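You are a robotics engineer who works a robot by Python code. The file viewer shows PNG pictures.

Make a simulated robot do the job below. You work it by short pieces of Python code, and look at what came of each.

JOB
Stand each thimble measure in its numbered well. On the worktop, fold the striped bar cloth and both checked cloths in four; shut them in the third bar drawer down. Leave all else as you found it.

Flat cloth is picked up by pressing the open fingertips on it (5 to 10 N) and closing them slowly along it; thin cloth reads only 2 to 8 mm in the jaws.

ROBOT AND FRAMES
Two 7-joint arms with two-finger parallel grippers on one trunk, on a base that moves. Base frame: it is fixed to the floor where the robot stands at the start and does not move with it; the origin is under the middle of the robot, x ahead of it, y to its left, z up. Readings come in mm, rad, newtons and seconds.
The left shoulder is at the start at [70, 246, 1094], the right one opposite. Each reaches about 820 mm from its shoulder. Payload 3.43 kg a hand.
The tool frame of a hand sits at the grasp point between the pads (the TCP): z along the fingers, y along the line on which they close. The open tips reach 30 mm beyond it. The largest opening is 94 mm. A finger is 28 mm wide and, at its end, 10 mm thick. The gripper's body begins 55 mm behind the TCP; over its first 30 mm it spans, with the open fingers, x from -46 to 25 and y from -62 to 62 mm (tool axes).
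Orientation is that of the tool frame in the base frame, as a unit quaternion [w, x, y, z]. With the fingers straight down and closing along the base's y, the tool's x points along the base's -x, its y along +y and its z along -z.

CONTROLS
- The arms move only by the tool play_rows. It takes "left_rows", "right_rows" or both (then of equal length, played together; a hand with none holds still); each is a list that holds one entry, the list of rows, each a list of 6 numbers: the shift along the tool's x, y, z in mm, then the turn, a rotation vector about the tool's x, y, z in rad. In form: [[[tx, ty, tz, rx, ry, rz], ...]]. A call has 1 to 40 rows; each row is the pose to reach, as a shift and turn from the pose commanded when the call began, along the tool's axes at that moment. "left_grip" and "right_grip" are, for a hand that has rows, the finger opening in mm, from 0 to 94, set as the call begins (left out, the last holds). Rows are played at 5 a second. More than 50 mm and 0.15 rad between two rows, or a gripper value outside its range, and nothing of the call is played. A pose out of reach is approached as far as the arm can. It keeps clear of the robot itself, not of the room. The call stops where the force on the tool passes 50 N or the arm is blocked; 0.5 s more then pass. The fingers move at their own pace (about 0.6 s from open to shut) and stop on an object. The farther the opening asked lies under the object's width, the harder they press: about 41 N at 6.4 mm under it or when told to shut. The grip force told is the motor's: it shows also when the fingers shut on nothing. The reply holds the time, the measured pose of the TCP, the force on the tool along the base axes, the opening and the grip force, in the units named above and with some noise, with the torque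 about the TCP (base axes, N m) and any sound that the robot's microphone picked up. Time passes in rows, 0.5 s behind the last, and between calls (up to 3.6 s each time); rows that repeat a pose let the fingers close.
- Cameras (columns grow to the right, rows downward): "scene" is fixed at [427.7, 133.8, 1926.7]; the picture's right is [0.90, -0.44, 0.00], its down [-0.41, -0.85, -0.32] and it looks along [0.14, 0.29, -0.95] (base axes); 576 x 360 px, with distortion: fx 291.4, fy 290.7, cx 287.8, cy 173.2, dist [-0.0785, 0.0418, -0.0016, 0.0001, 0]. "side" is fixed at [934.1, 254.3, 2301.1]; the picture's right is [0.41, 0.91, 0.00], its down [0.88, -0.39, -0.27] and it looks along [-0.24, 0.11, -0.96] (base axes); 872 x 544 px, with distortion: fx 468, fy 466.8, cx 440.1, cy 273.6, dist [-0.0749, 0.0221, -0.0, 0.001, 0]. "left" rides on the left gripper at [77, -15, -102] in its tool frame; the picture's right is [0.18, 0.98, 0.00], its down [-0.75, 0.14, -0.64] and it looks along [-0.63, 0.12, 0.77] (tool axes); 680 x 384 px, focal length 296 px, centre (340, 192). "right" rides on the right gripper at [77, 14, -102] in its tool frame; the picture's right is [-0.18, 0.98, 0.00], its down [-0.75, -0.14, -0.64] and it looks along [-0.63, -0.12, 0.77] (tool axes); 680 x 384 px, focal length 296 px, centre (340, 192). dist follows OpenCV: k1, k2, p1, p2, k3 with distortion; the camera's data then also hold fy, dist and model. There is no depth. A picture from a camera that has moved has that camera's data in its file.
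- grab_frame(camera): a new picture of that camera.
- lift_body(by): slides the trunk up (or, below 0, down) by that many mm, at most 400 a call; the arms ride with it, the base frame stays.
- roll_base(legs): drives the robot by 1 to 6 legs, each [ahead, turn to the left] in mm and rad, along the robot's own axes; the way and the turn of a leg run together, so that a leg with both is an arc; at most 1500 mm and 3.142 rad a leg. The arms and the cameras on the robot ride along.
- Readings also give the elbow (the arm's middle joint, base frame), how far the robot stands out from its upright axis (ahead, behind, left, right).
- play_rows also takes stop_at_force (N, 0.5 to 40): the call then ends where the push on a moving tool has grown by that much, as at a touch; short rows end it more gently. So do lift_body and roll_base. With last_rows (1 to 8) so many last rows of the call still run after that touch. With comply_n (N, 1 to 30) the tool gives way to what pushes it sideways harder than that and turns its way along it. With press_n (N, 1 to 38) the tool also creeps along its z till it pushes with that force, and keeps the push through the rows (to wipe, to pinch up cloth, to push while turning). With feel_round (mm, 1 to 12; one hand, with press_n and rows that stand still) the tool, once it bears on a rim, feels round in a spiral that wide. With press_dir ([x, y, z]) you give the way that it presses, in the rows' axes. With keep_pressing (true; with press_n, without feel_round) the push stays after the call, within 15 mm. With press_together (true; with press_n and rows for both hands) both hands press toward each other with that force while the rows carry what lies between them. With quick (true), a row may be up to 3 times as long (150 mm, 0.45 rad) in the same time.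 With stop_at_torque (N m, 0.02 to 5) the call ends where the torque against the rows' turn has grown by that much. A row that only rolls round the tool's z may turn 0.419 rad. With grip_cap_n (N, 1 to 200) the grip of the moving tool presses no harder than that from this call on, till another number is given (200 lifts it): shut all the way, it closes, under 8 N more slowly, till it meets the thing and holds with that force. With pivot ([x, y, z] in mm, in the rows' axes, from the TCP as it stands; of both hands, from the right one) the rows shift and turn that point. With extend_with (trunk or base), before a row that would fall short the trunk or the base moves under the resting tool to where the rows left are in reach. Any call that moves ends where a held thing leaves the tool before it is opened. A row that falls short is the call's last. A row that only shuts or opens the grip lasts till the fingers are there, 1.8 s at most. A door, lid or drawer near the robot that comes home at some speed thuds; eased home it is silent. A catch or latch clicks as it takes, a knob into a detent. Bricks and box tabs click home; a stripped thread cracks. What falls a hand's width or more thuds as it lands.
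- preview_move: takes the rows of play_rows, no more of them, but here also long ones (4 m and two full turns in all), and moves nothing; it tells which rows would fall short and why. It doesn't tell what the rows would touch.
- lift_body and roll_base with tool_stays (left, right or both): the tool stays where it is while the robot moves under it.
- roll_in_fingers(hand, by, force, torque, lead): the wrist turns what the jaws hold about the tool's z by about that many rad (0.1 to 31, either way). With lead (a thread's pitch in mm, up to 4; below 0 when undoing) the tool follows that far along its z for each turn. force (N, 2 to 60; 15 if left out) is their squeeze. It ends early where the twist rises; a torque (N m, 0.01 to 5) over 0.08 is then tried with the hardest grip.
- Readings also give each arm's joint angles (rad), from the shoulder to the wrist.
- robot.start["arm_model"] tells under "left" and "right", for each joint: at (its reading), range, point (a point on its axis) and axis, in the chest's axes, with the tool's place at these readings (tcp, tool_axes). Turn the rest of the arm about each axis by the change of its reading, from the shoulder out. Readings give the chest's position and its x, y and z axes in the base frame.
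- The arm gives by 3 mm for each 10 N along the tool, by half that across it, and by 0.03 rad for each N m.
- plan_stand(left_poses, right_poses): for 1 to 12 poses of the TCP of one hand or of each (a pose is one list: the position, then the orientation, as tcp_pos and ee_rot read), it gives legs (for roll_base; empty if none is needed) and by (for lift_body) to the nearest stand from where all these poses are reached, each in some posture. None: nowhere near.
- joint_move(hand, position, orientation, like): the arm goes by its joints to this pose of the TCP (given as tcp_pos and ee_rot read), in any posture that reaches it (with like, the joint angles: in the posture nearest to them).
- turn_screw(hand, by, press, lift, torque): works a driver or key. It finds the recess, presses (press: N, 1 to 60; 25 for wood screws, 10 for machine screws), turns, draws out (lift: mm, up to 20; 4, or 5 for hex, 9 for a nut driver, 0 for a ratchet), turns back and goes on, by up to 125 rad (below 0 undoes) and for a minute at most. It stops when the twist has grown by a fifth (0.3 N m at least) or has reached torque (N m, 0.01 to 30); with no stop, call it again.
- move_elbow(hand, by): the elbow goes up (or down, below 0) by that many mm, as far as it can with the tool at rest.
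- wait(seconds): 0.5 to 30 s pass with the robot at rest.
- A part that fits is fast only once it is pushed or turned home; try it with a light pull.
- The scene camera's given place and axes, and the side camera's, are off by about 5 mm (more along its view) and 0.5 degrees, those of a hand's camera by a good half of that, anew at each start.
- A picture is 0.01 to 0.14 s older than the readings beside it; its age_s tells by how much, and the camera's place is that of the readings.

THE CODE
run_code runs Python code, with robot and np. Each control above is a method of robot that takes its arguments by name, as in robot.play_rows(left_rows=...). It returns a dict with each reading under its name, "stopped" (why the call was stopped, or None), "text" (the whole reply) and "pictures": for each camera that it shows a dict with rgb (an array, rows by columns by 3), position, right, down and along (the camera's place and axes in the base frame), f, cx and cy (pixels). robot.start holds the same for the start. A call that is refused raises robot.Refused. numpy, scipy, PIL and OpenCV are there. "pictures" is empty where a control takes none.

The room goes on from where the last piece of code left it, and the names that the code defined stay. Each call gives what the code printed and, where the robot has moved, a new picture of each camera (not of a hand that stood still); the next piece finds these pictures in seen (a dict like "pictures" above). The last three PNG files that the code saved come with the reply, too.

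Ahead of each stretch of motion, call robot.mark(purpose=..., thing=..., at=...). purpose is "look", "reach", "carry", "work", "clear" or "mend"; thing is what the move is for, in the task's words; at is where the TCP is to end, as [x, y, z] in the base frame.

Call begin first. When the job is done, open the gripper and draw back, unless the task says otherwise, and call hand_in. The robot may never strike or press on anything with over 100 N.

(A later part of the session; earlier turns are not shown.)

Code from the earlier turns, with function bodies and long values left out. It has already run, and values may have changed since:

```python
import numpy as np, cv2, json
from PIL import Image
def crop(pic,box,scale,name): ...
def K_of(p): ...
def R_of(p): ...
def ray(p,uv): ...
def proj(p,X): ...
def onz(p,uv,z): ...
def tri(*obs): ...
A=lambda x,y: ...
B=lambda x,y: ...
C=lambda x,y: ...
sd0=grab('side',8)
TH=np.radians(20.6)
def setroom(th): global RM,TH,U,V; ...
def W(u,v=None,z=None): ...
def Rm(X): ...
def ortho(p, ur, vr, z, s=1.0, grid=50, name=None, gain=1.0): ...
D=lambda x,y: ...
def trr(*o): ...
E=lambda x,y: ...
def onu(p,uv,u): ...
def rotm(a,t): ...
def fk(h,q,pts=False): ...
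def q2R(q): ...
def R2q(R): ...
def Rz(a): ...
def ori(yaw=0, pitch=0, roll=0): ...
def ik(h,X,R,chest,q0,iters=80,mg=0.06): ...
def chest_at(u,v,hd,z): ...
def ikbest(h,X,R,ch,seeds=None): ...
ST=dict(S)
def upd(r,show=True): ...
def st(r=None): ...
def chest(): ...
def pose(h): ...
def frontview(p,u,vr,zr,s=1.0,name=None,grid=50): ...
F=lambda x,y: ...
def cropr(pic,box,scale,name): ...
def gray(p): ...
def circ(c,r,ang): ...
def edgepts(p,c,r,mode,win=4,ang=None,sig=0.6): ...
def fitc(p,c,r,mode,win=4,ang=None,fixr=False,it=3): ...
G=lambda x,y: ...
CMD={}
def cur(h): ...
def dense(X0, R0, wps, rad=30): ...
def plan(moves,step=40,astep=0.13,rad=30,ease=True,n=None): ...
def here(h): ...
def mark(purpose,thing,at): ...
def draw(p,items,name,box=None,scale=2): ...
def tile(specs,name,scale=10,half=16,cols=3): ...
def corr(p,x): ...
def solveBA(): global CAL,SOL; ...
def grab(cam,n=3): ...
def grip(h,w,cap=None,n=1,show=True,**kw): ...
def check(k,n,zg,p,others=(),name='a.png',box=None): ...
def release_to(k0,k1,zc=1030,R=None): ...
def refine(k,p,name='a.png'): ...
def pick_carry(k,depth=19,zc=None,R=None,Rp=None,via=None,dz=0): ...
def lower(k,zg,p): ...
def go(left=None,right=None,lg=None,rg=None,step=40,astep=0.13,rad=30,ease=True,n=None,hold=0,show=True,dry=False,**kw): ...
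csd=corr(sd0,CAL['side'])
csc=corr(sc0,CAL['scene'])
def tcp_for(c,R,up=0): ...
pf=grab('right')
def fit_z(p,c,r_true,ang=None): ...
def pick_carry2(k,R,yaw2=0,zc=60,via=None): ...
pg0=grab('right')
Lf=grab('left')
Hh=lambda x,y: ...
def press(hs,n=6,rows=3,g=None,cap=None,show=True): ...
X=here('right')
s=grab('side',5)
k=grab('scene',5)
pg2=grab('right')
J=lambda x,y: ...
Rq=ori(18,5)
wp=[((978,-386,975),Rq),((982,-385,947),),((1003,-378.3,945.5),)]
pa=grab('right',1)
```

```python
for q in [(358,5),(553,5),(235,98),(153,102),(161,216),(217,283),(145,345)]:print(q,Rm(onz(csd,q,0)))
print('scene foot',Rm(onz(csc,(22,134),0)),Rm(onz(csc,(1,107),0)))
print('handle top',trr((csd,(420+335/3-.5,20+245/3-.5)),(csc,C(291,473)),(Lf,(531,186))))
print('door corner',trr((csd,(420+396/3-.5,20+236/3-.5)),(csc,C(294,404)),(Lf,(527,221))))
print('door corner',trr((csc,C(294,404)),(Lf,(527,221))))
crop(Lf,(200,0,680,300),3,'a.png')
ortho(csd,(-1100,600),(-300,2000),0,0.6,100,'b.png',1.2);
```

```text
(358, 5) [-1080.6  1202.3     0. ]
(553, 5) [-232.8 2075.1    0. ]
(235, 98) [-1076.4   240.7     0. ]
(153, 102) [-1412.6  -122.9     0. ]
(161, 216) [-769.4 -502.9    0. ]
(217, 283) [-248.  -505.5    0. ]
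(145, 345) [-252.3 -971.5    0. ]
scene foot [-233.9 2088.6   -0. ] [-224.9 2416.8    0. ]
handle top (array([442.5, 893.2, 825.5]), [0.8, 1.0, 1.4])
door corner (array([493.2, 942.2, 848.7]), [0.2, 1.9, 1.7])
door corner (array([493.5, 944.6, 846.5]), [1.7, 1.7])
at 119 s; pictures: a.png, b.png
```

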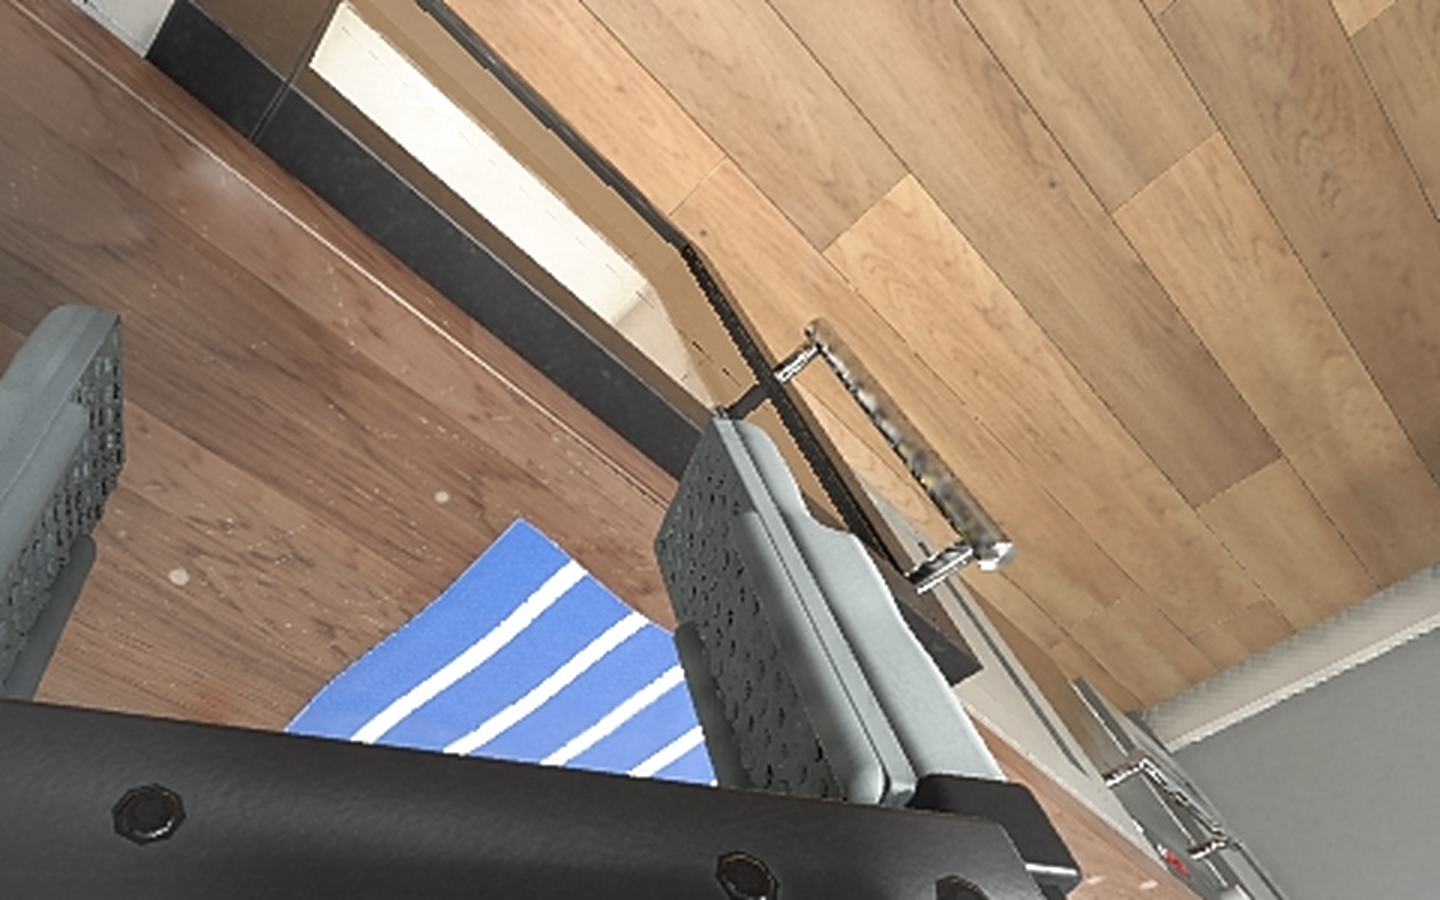

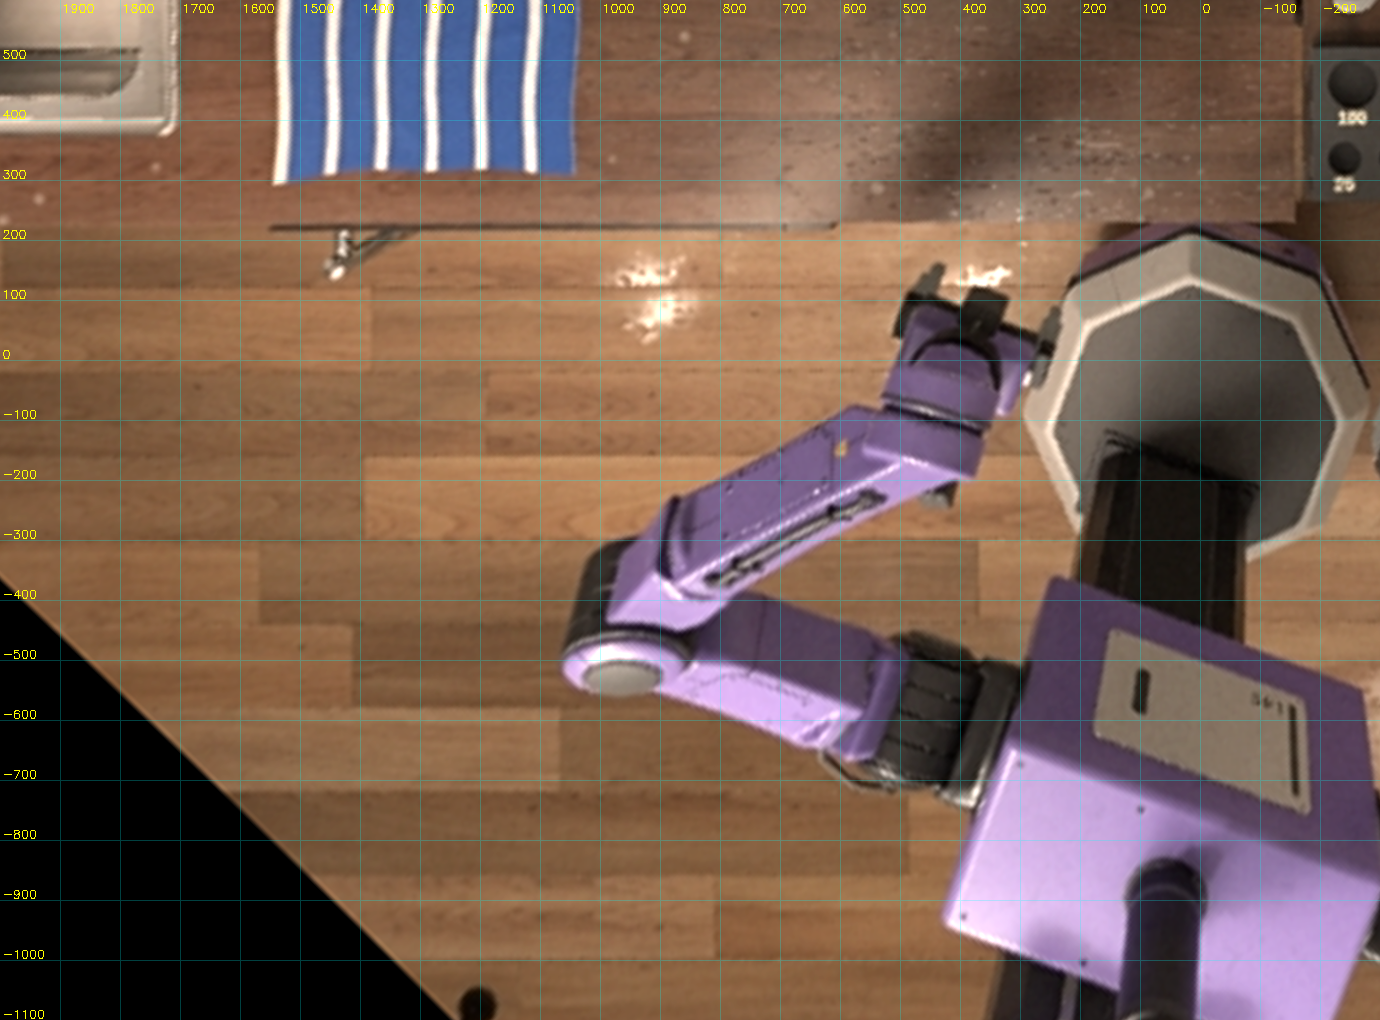

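```python
wp=[((985,-365,1040),),((900,-310,1220),ori(15,15)),((790,-230,1330),ori(20,30)),((705,-60,1330),ori(28,32))]
go(right=wp[:1]+wp[1:],dry=True)
mark('carry','green checked cloth',(790,-230,1330))
go(right=wp[:3],step=32,rad=60)
s=grab('side',4);crop(s,(290,310,430,470),6,'a.png')
```

```text
every row is in reach
t=122.5 | right [ 790.4 -230.1 1326.8] err 3.2 w=6.4 gf=34 F=[ 0.2  1.5 -0.1]
at 123 s; pictures: scene, right, side, a.png
```

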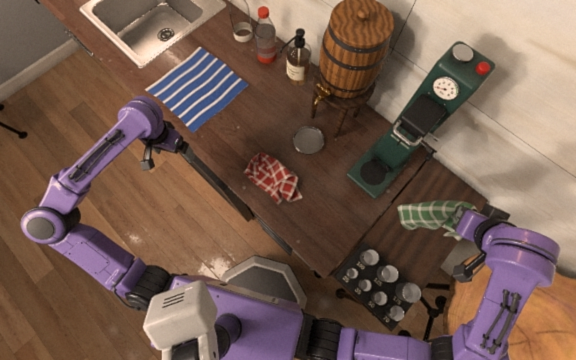

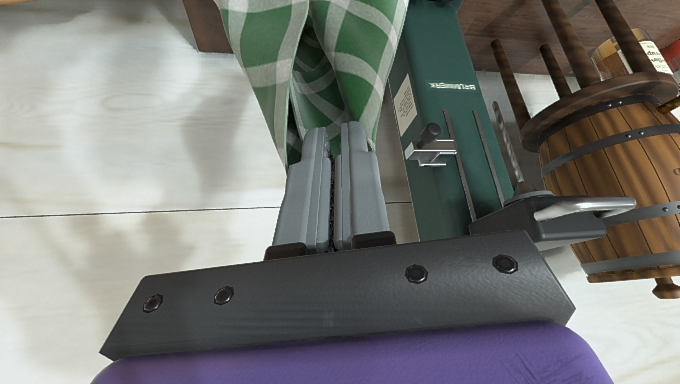

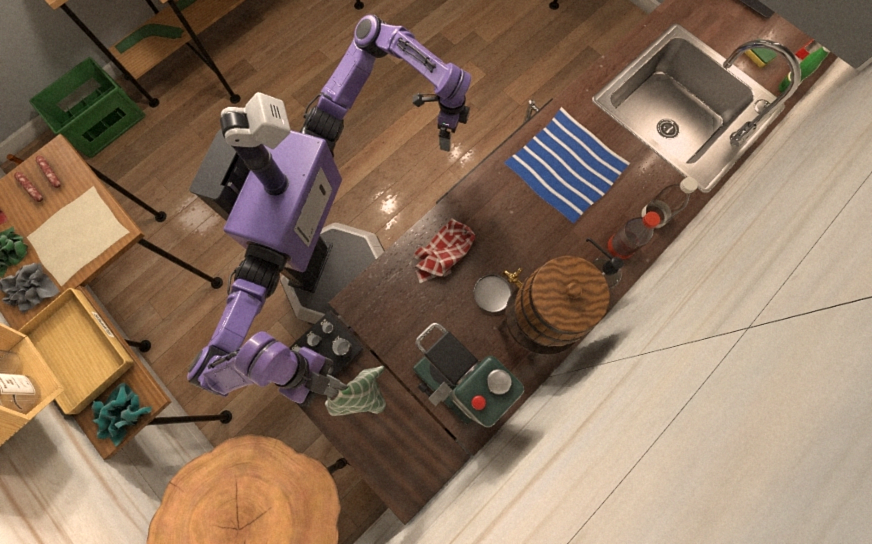

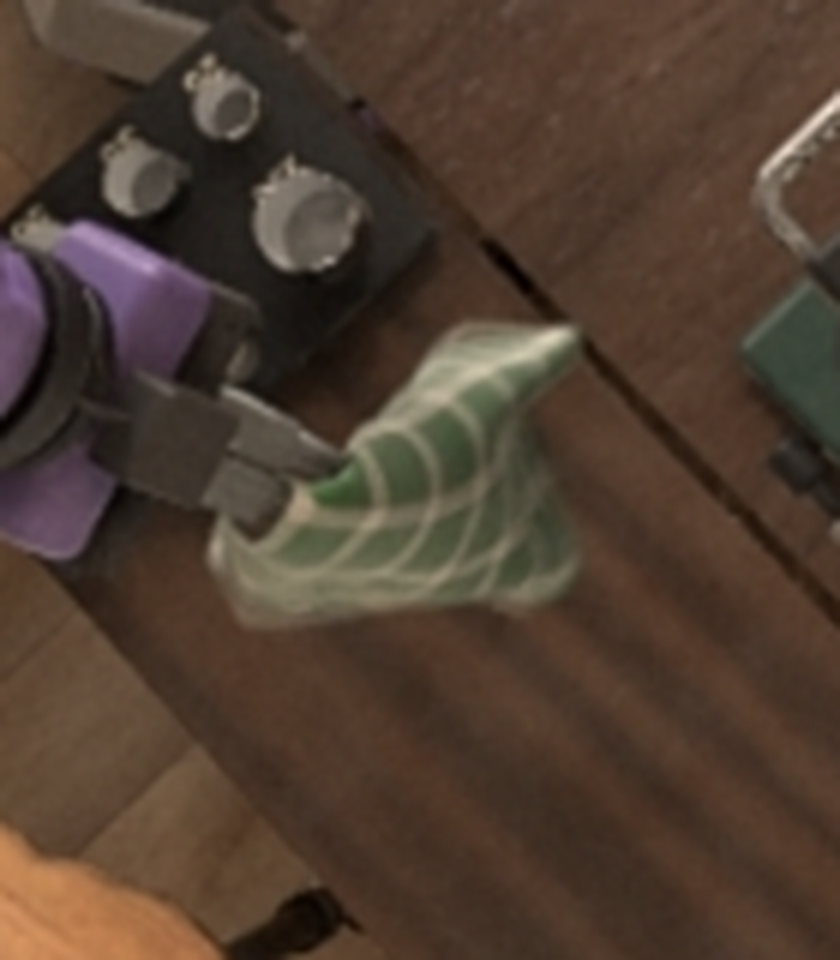

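```python
def base():
    c,R=chest();return np.r_[(c@RM)[:2],np.degrees(np.arctan2(R[1,0],R[0,0])-TH),c[2]].round(1)
mark('carry','green checked cloth',(620,500,1400))
r=robot.lift_body(by=110);upd(r,False);CMD.clear()
go(right=[((725,-150,1420),ori(25,32)),((700,-50,1410),ori(28,32))],step=32);print(Rm(ST['right_elbow']),ST['stands out'],base())
c,Rc=chest();print('elbow radius',np.linalg.norm((np.array(ST['right_elbow'])-c)[:2]))
```

```text
t=126.8 | right [ 698.9  -50.  1410.1] err 1.1 w=6.1 gf=34 F=[0.1 1.6 0.4] 
[ 571.8 -368.8 1376. ] [500.0, 270.0, 550.0, 530.0] [ 213.2  -35.4   28.1 1203.4]
elbow radius 489.6609132859187
at 127 s; pictures: scene, right, left, side
```

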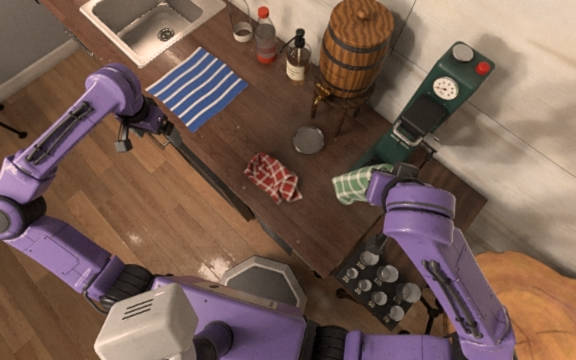

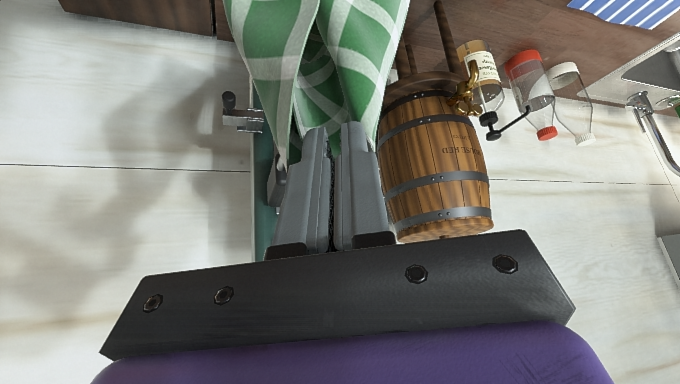

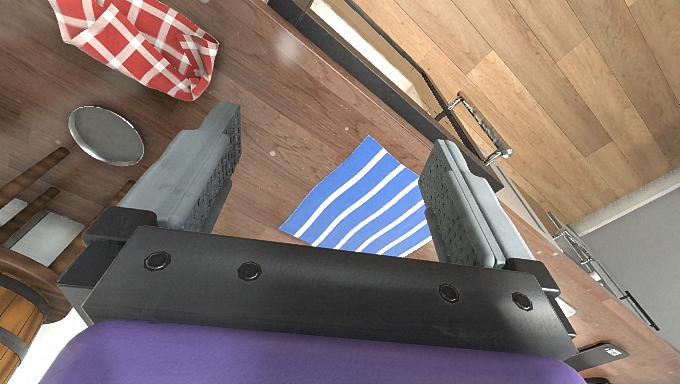

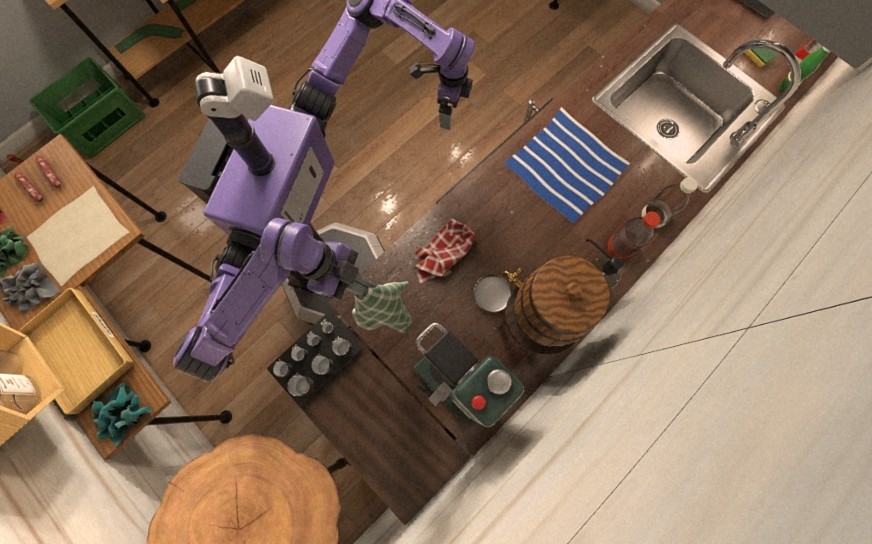

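```python
Lr=grab('left',4)
r=robot.roll_base(legs=[[0,1.128],[730,0]]);upd(r,False);print(r['stopped'],base())
b=base()
if r['stopped'] is None and b[0]<192:
    r=robot.roll_base(legs=[[0,-np.radians(b[2])],[round(203-b[0]),0]]);upd(r,False);print(r['stopped'],base())
CMD.clear();st()
cropr(Lr,(30,0,240,120),7,'a.png')
```

```text
None [ 181.7  690.8   92.6 1203.4]
None [ 202.4  689.1    0.1 1203.4]
t=151.0 stop=None
 left room [ 646.2  996.9 1271.6] w=94.1 gf=0 F=[-0.3 -0.6 -0.5] q=[ 2.66  0.97  0.95  1.69 -0.12 -2.32  1.47]
 right room [ 624.1  447.9 1410.2] w=1.9 gf=23 F=[0.8 1.7 0.1] q=[ 2.7   0.94  1.38  1.76 -0.41 -2.22  1.61]
at 151 s; pictures: scene, right, left, side, a.png
```

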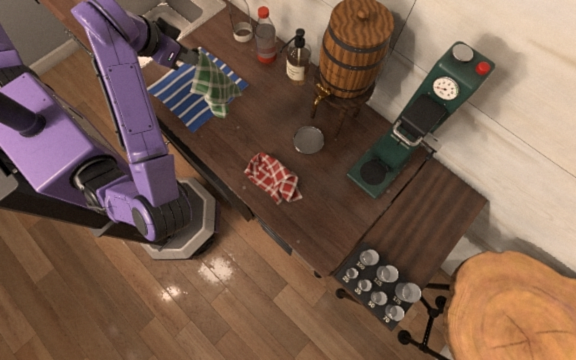

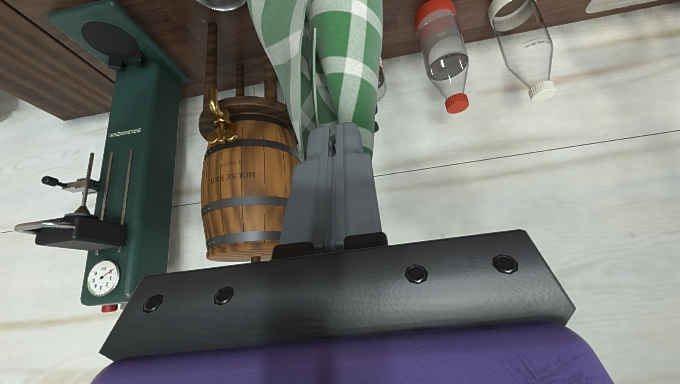

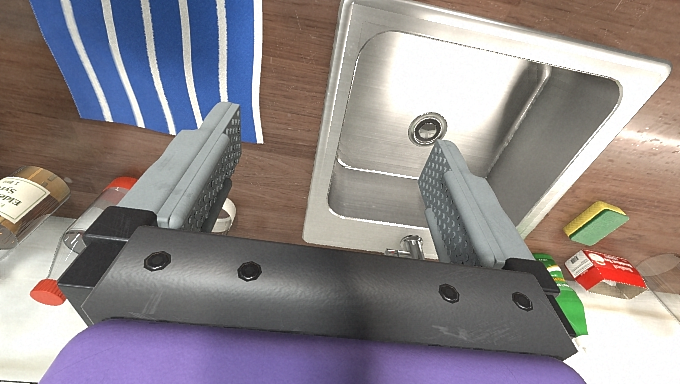

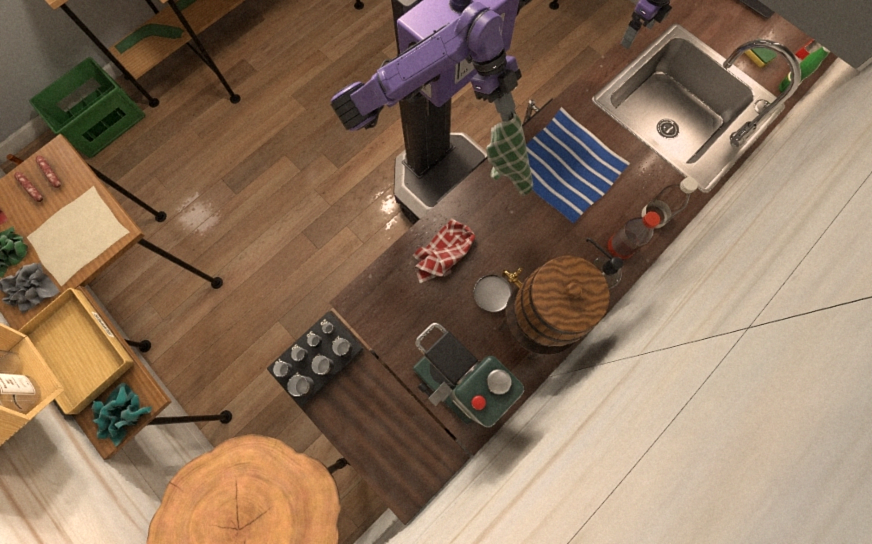

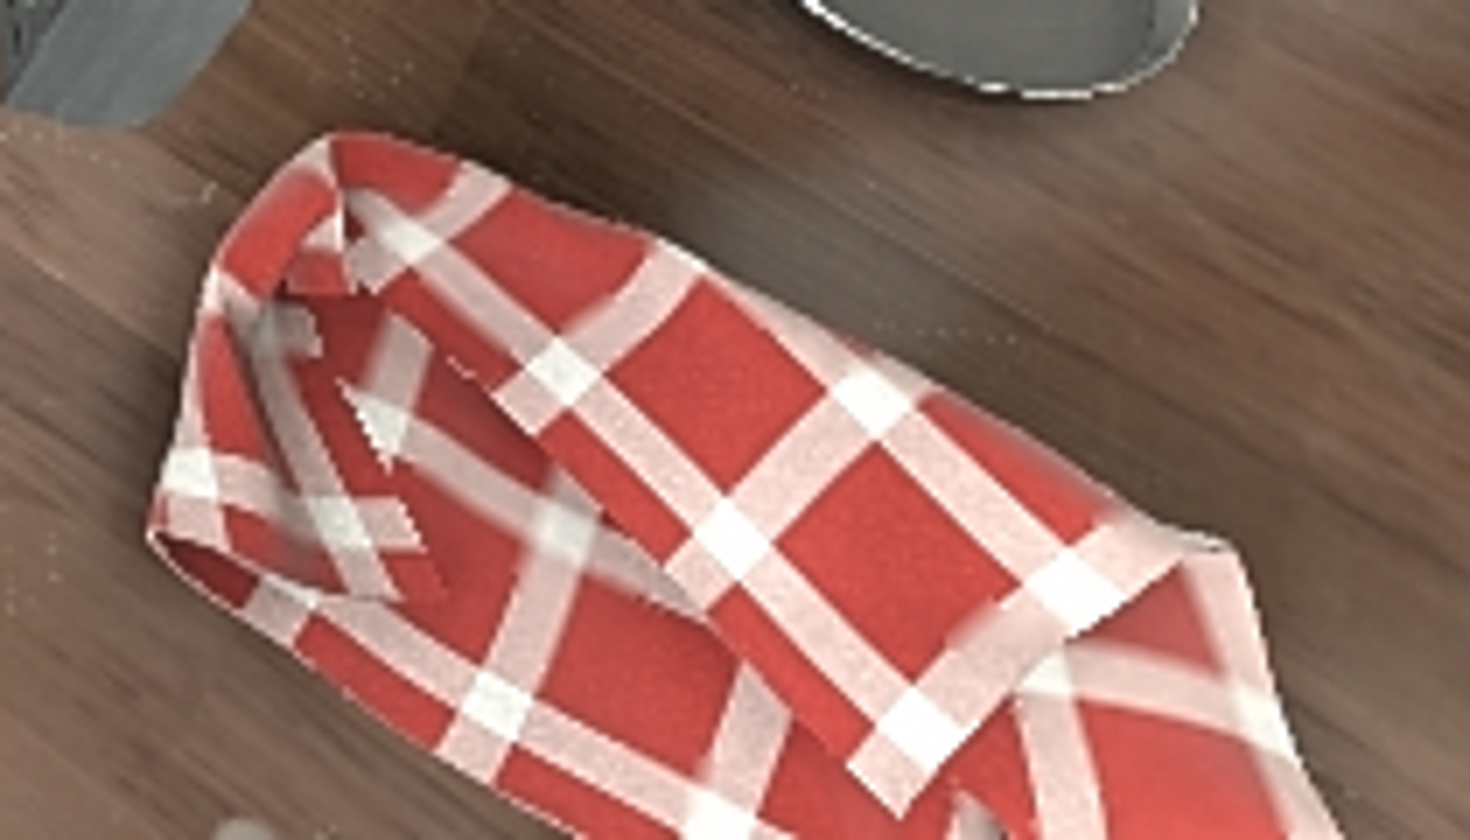

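```python
s=grab('side',5);k=grab('scene',5);pr=grab('right',2);L4=grab('left',3)
crop(s,(470,90,560,205),9,'a.png');crop(k,(170,35,260,130),10,'b.png');cropr(pr,(220,0,420,200),5,'c.png')
print(Rm(onz(L4,(263,143),908)),Rm(onz(L4,(79,118),908)),SOL['c2'],SOL['c3'])
```

```text
[863.7 899.3 908. ] [875.2 592.8 908. ] [862.4  900.44 907.79] [872.12 599.46 907.93]
at 155 s; pictures: a.png, b.png, c.png
```

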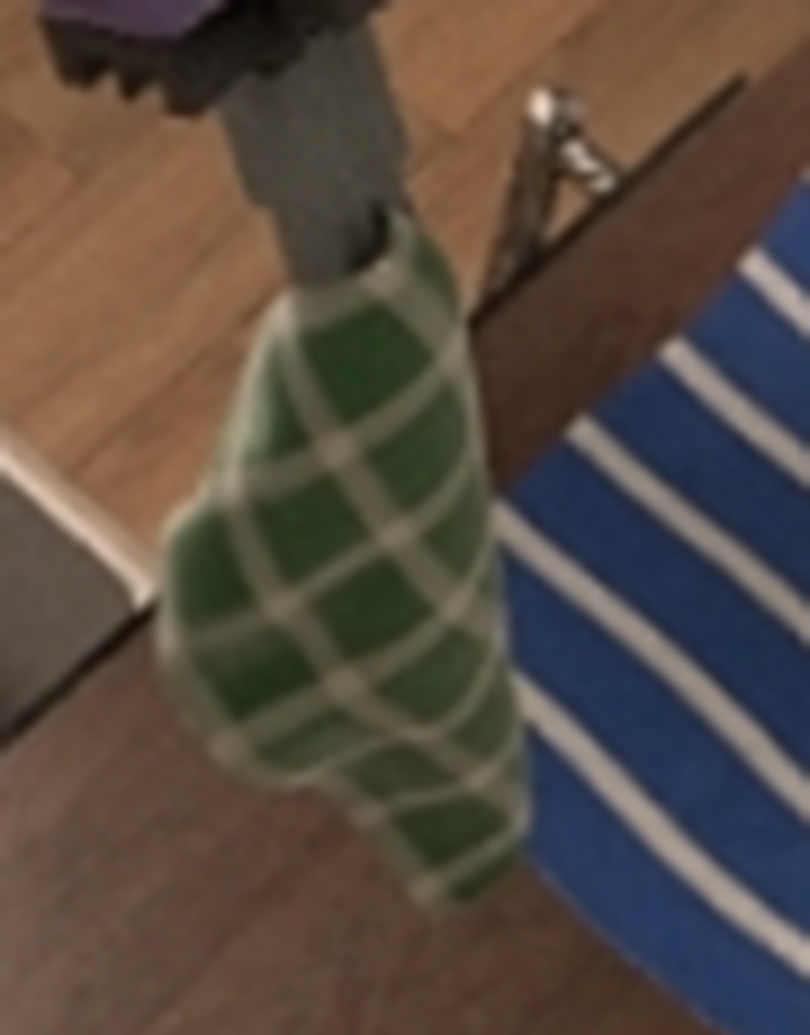

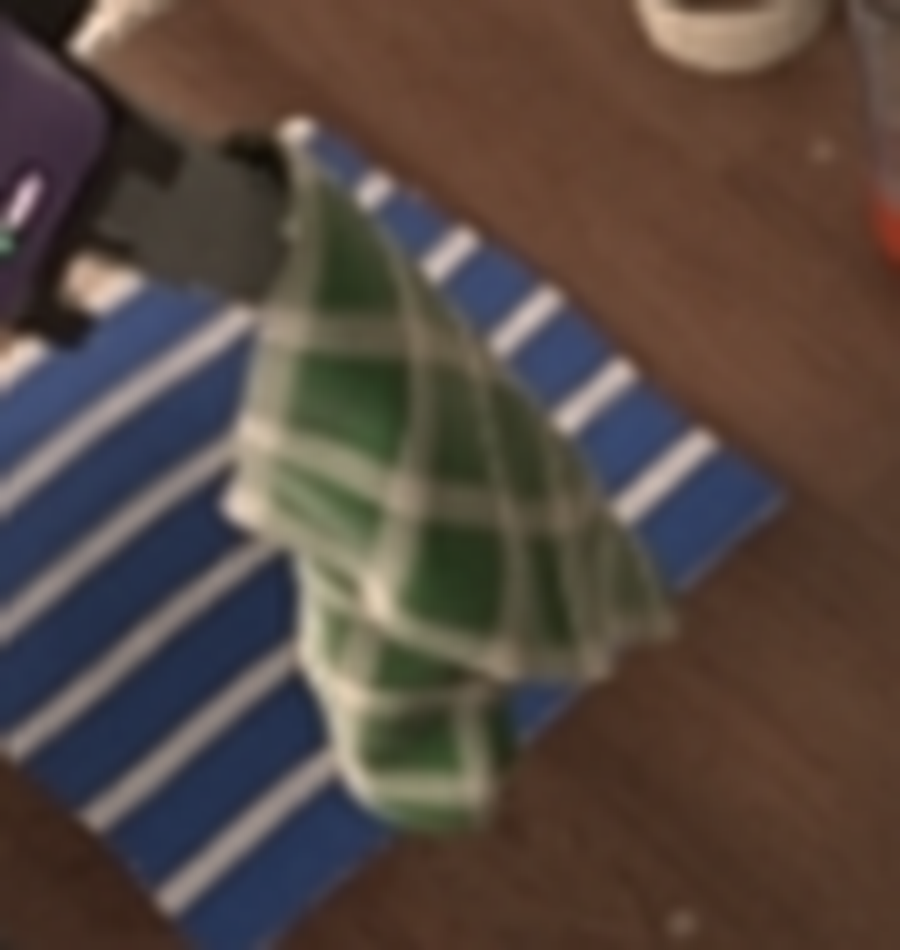

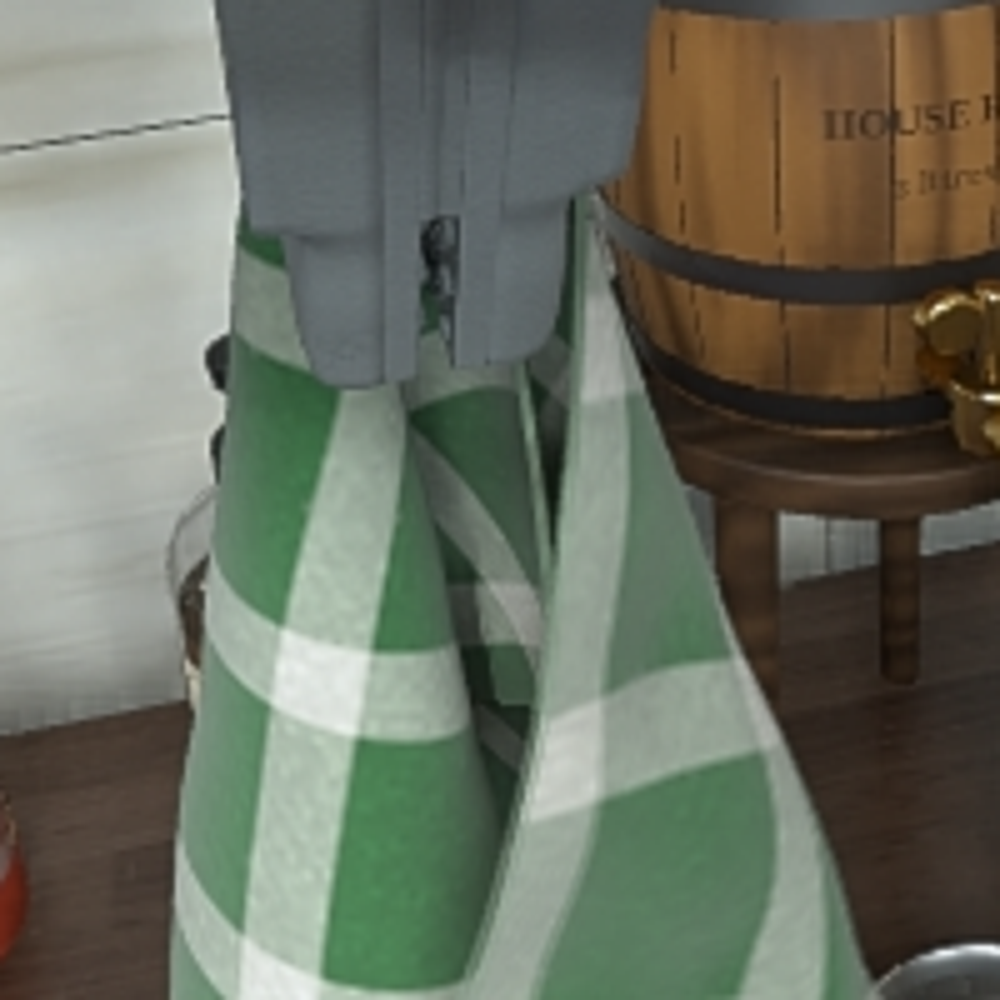

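```python
Xb,e=trr((s,(518.4,190)),(k,(216.5,117)));print(Xb,e)
X=here('right');Lh=X[2]-Xb[2];off=Xb[:2]-X[:2];print(Lh,off)
wp=[((590-off[0],465-off[1],912+Lh),ori(0,25)),((700,465,1040),ori(0,20)),((800,465,950),ori(0,15)),((825,465,948),ori(0,15))]
go(right=wp,dry=True);
```

```text
[674.  552.8 934.1] [7.8, 7.8]
476.1 [ 49.92 104.94]
every row is in reach
at 155 s; pictures: scene, side
```

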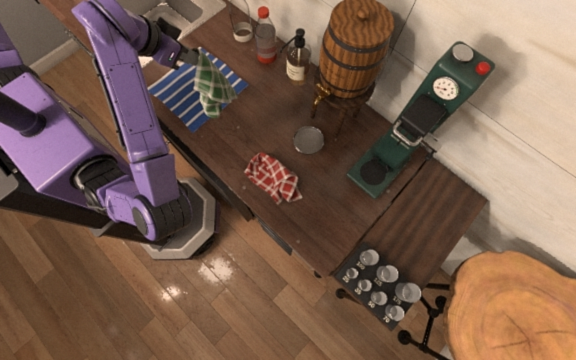

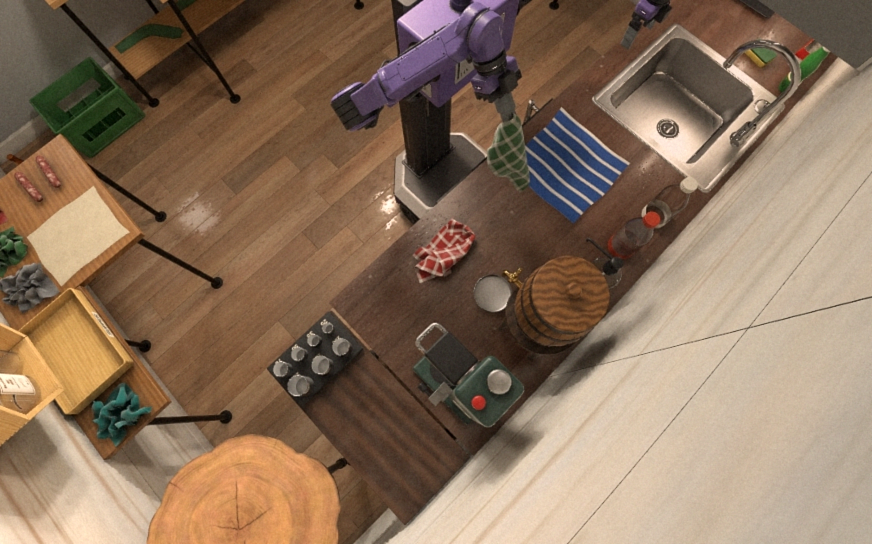

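```python
s=grab('side',1);k=grab('scene',1)
it=lambda p:[(proj(p,W(np.c_[np.full(9,642),np.full(9,448),np.arange(1390,989,-50)])),(255,0,0))]
draw(s,it(s),'a.png',(470,90,560,215),7);draw(k,it(k),'b.png',(170,35,260,140),8)
print(ST['clock'])
```

```text
151.0
at 155 s; pictures: a.png, b.png
```

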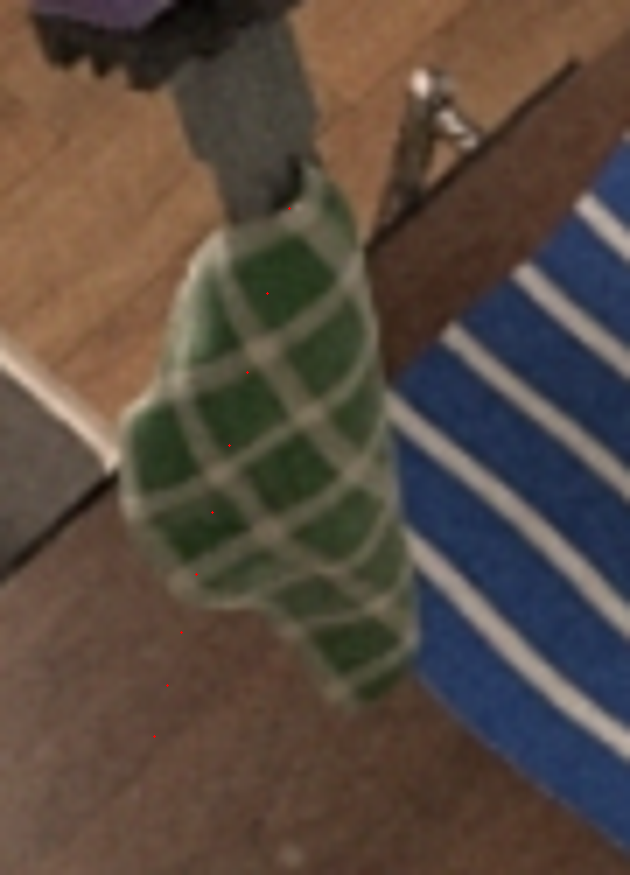

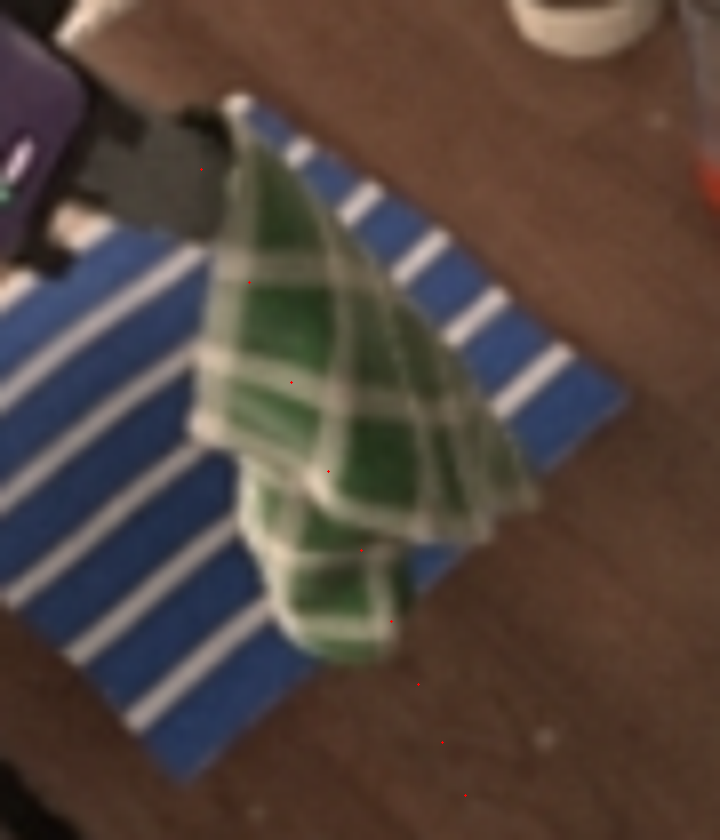

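```python
wp=[((570,465,1200),ori(0,25)),((680,465,1050),ori(0,20)),((780,465,955),ori(0,15)),((815,465,948),ori(0,15))]
go(right=wp,dry=True)
mark('carry','green checked cloth',(815,465,948))
go(right=wp,step=30,rad=30)
mark('clear','green checked cloth',(815,465,948));grip('right',30,show=False)
def top(ur,vr,name,s=1.6,z=910,cams=('side','scene'),n=4,gain=1.3):
    P=[grab(c,n) for c in cams]
    Image.fromarray(np.hstack([ortho(q,ur,vr,z,s,50,None,gain) for q in P])).save(name);return P
ortho(corr(sd0,CAL['side']),(520,920),(560,940),909,2.5,20,'a.png',1.3);
```

```text
every row is in reach
t=160.1 | right [814.3 464.9 946.8] err 1.4 w=1.9 gf=24 F=[0.2 1.1 0.6]
at 161 s; pictures: scene, right, side, a.png
```

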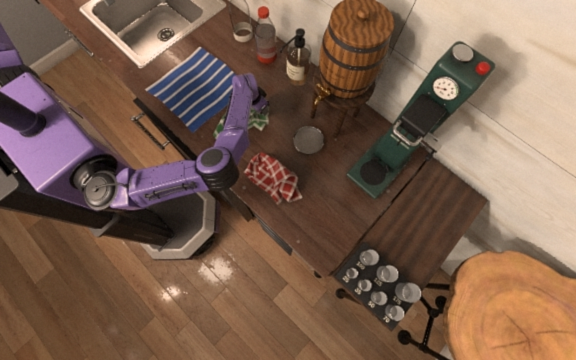

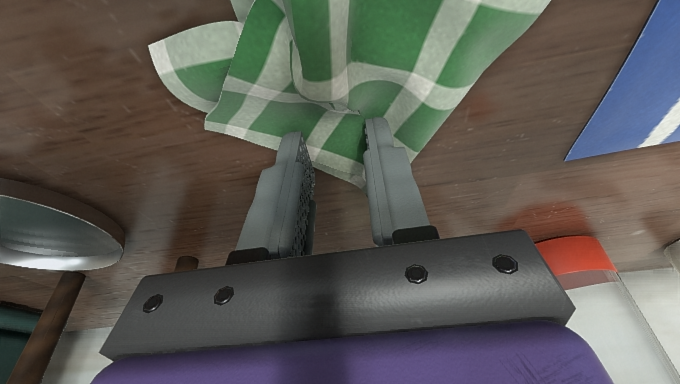

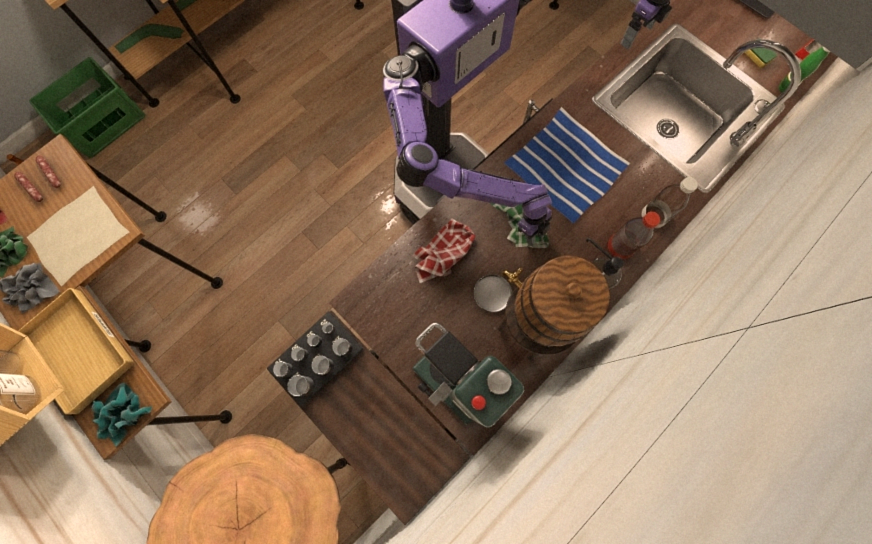

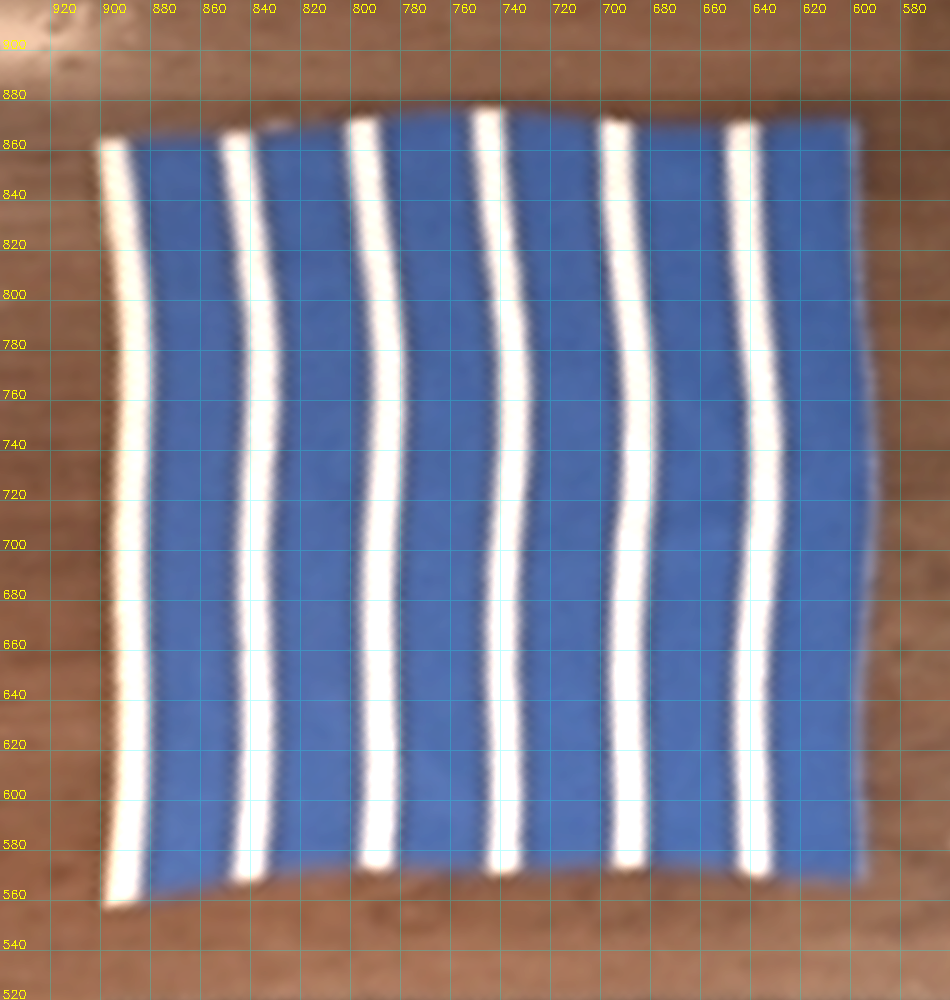

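```python
OR=ori(90);OL=ori(-90)
X=here('right')
wr=[(X+[-5,0,70],),((830,560,1030),ori(60,5)),((845,614,985),OR)]
wl=[((780,900,1060),ori(-70)),((840,885,985),OL)]
go(right=wr,left=wl,dry=True)
mark('reach','striped bar cloth',(845,614,985))
go(right=wr,left=wl,lg=30,rad=40)
pR=grab('right');pL=grab('left')
Image.fromarray(np.hstack([ortho(pL,(740,920),(780,960),909,4,20),ortho(pR,(740,920),(540,720),909,4,20)])).save('a.png')
P=top((500,950),(300,950),'b.png',1.2)
```

```text
every row is in reach
t=164.2 | left [839.4 884.8 984.3] err 0.9 w=30.4 gf=0 F=[-0.5 -0.4  0. ] | right [844.4 613.4 984.1] err 1.2 w=29.8 gf=0 F=[ 0.3 -0.   0.3]
at 164 s; pictures: scene, right, left, side, a.png, b.png
```

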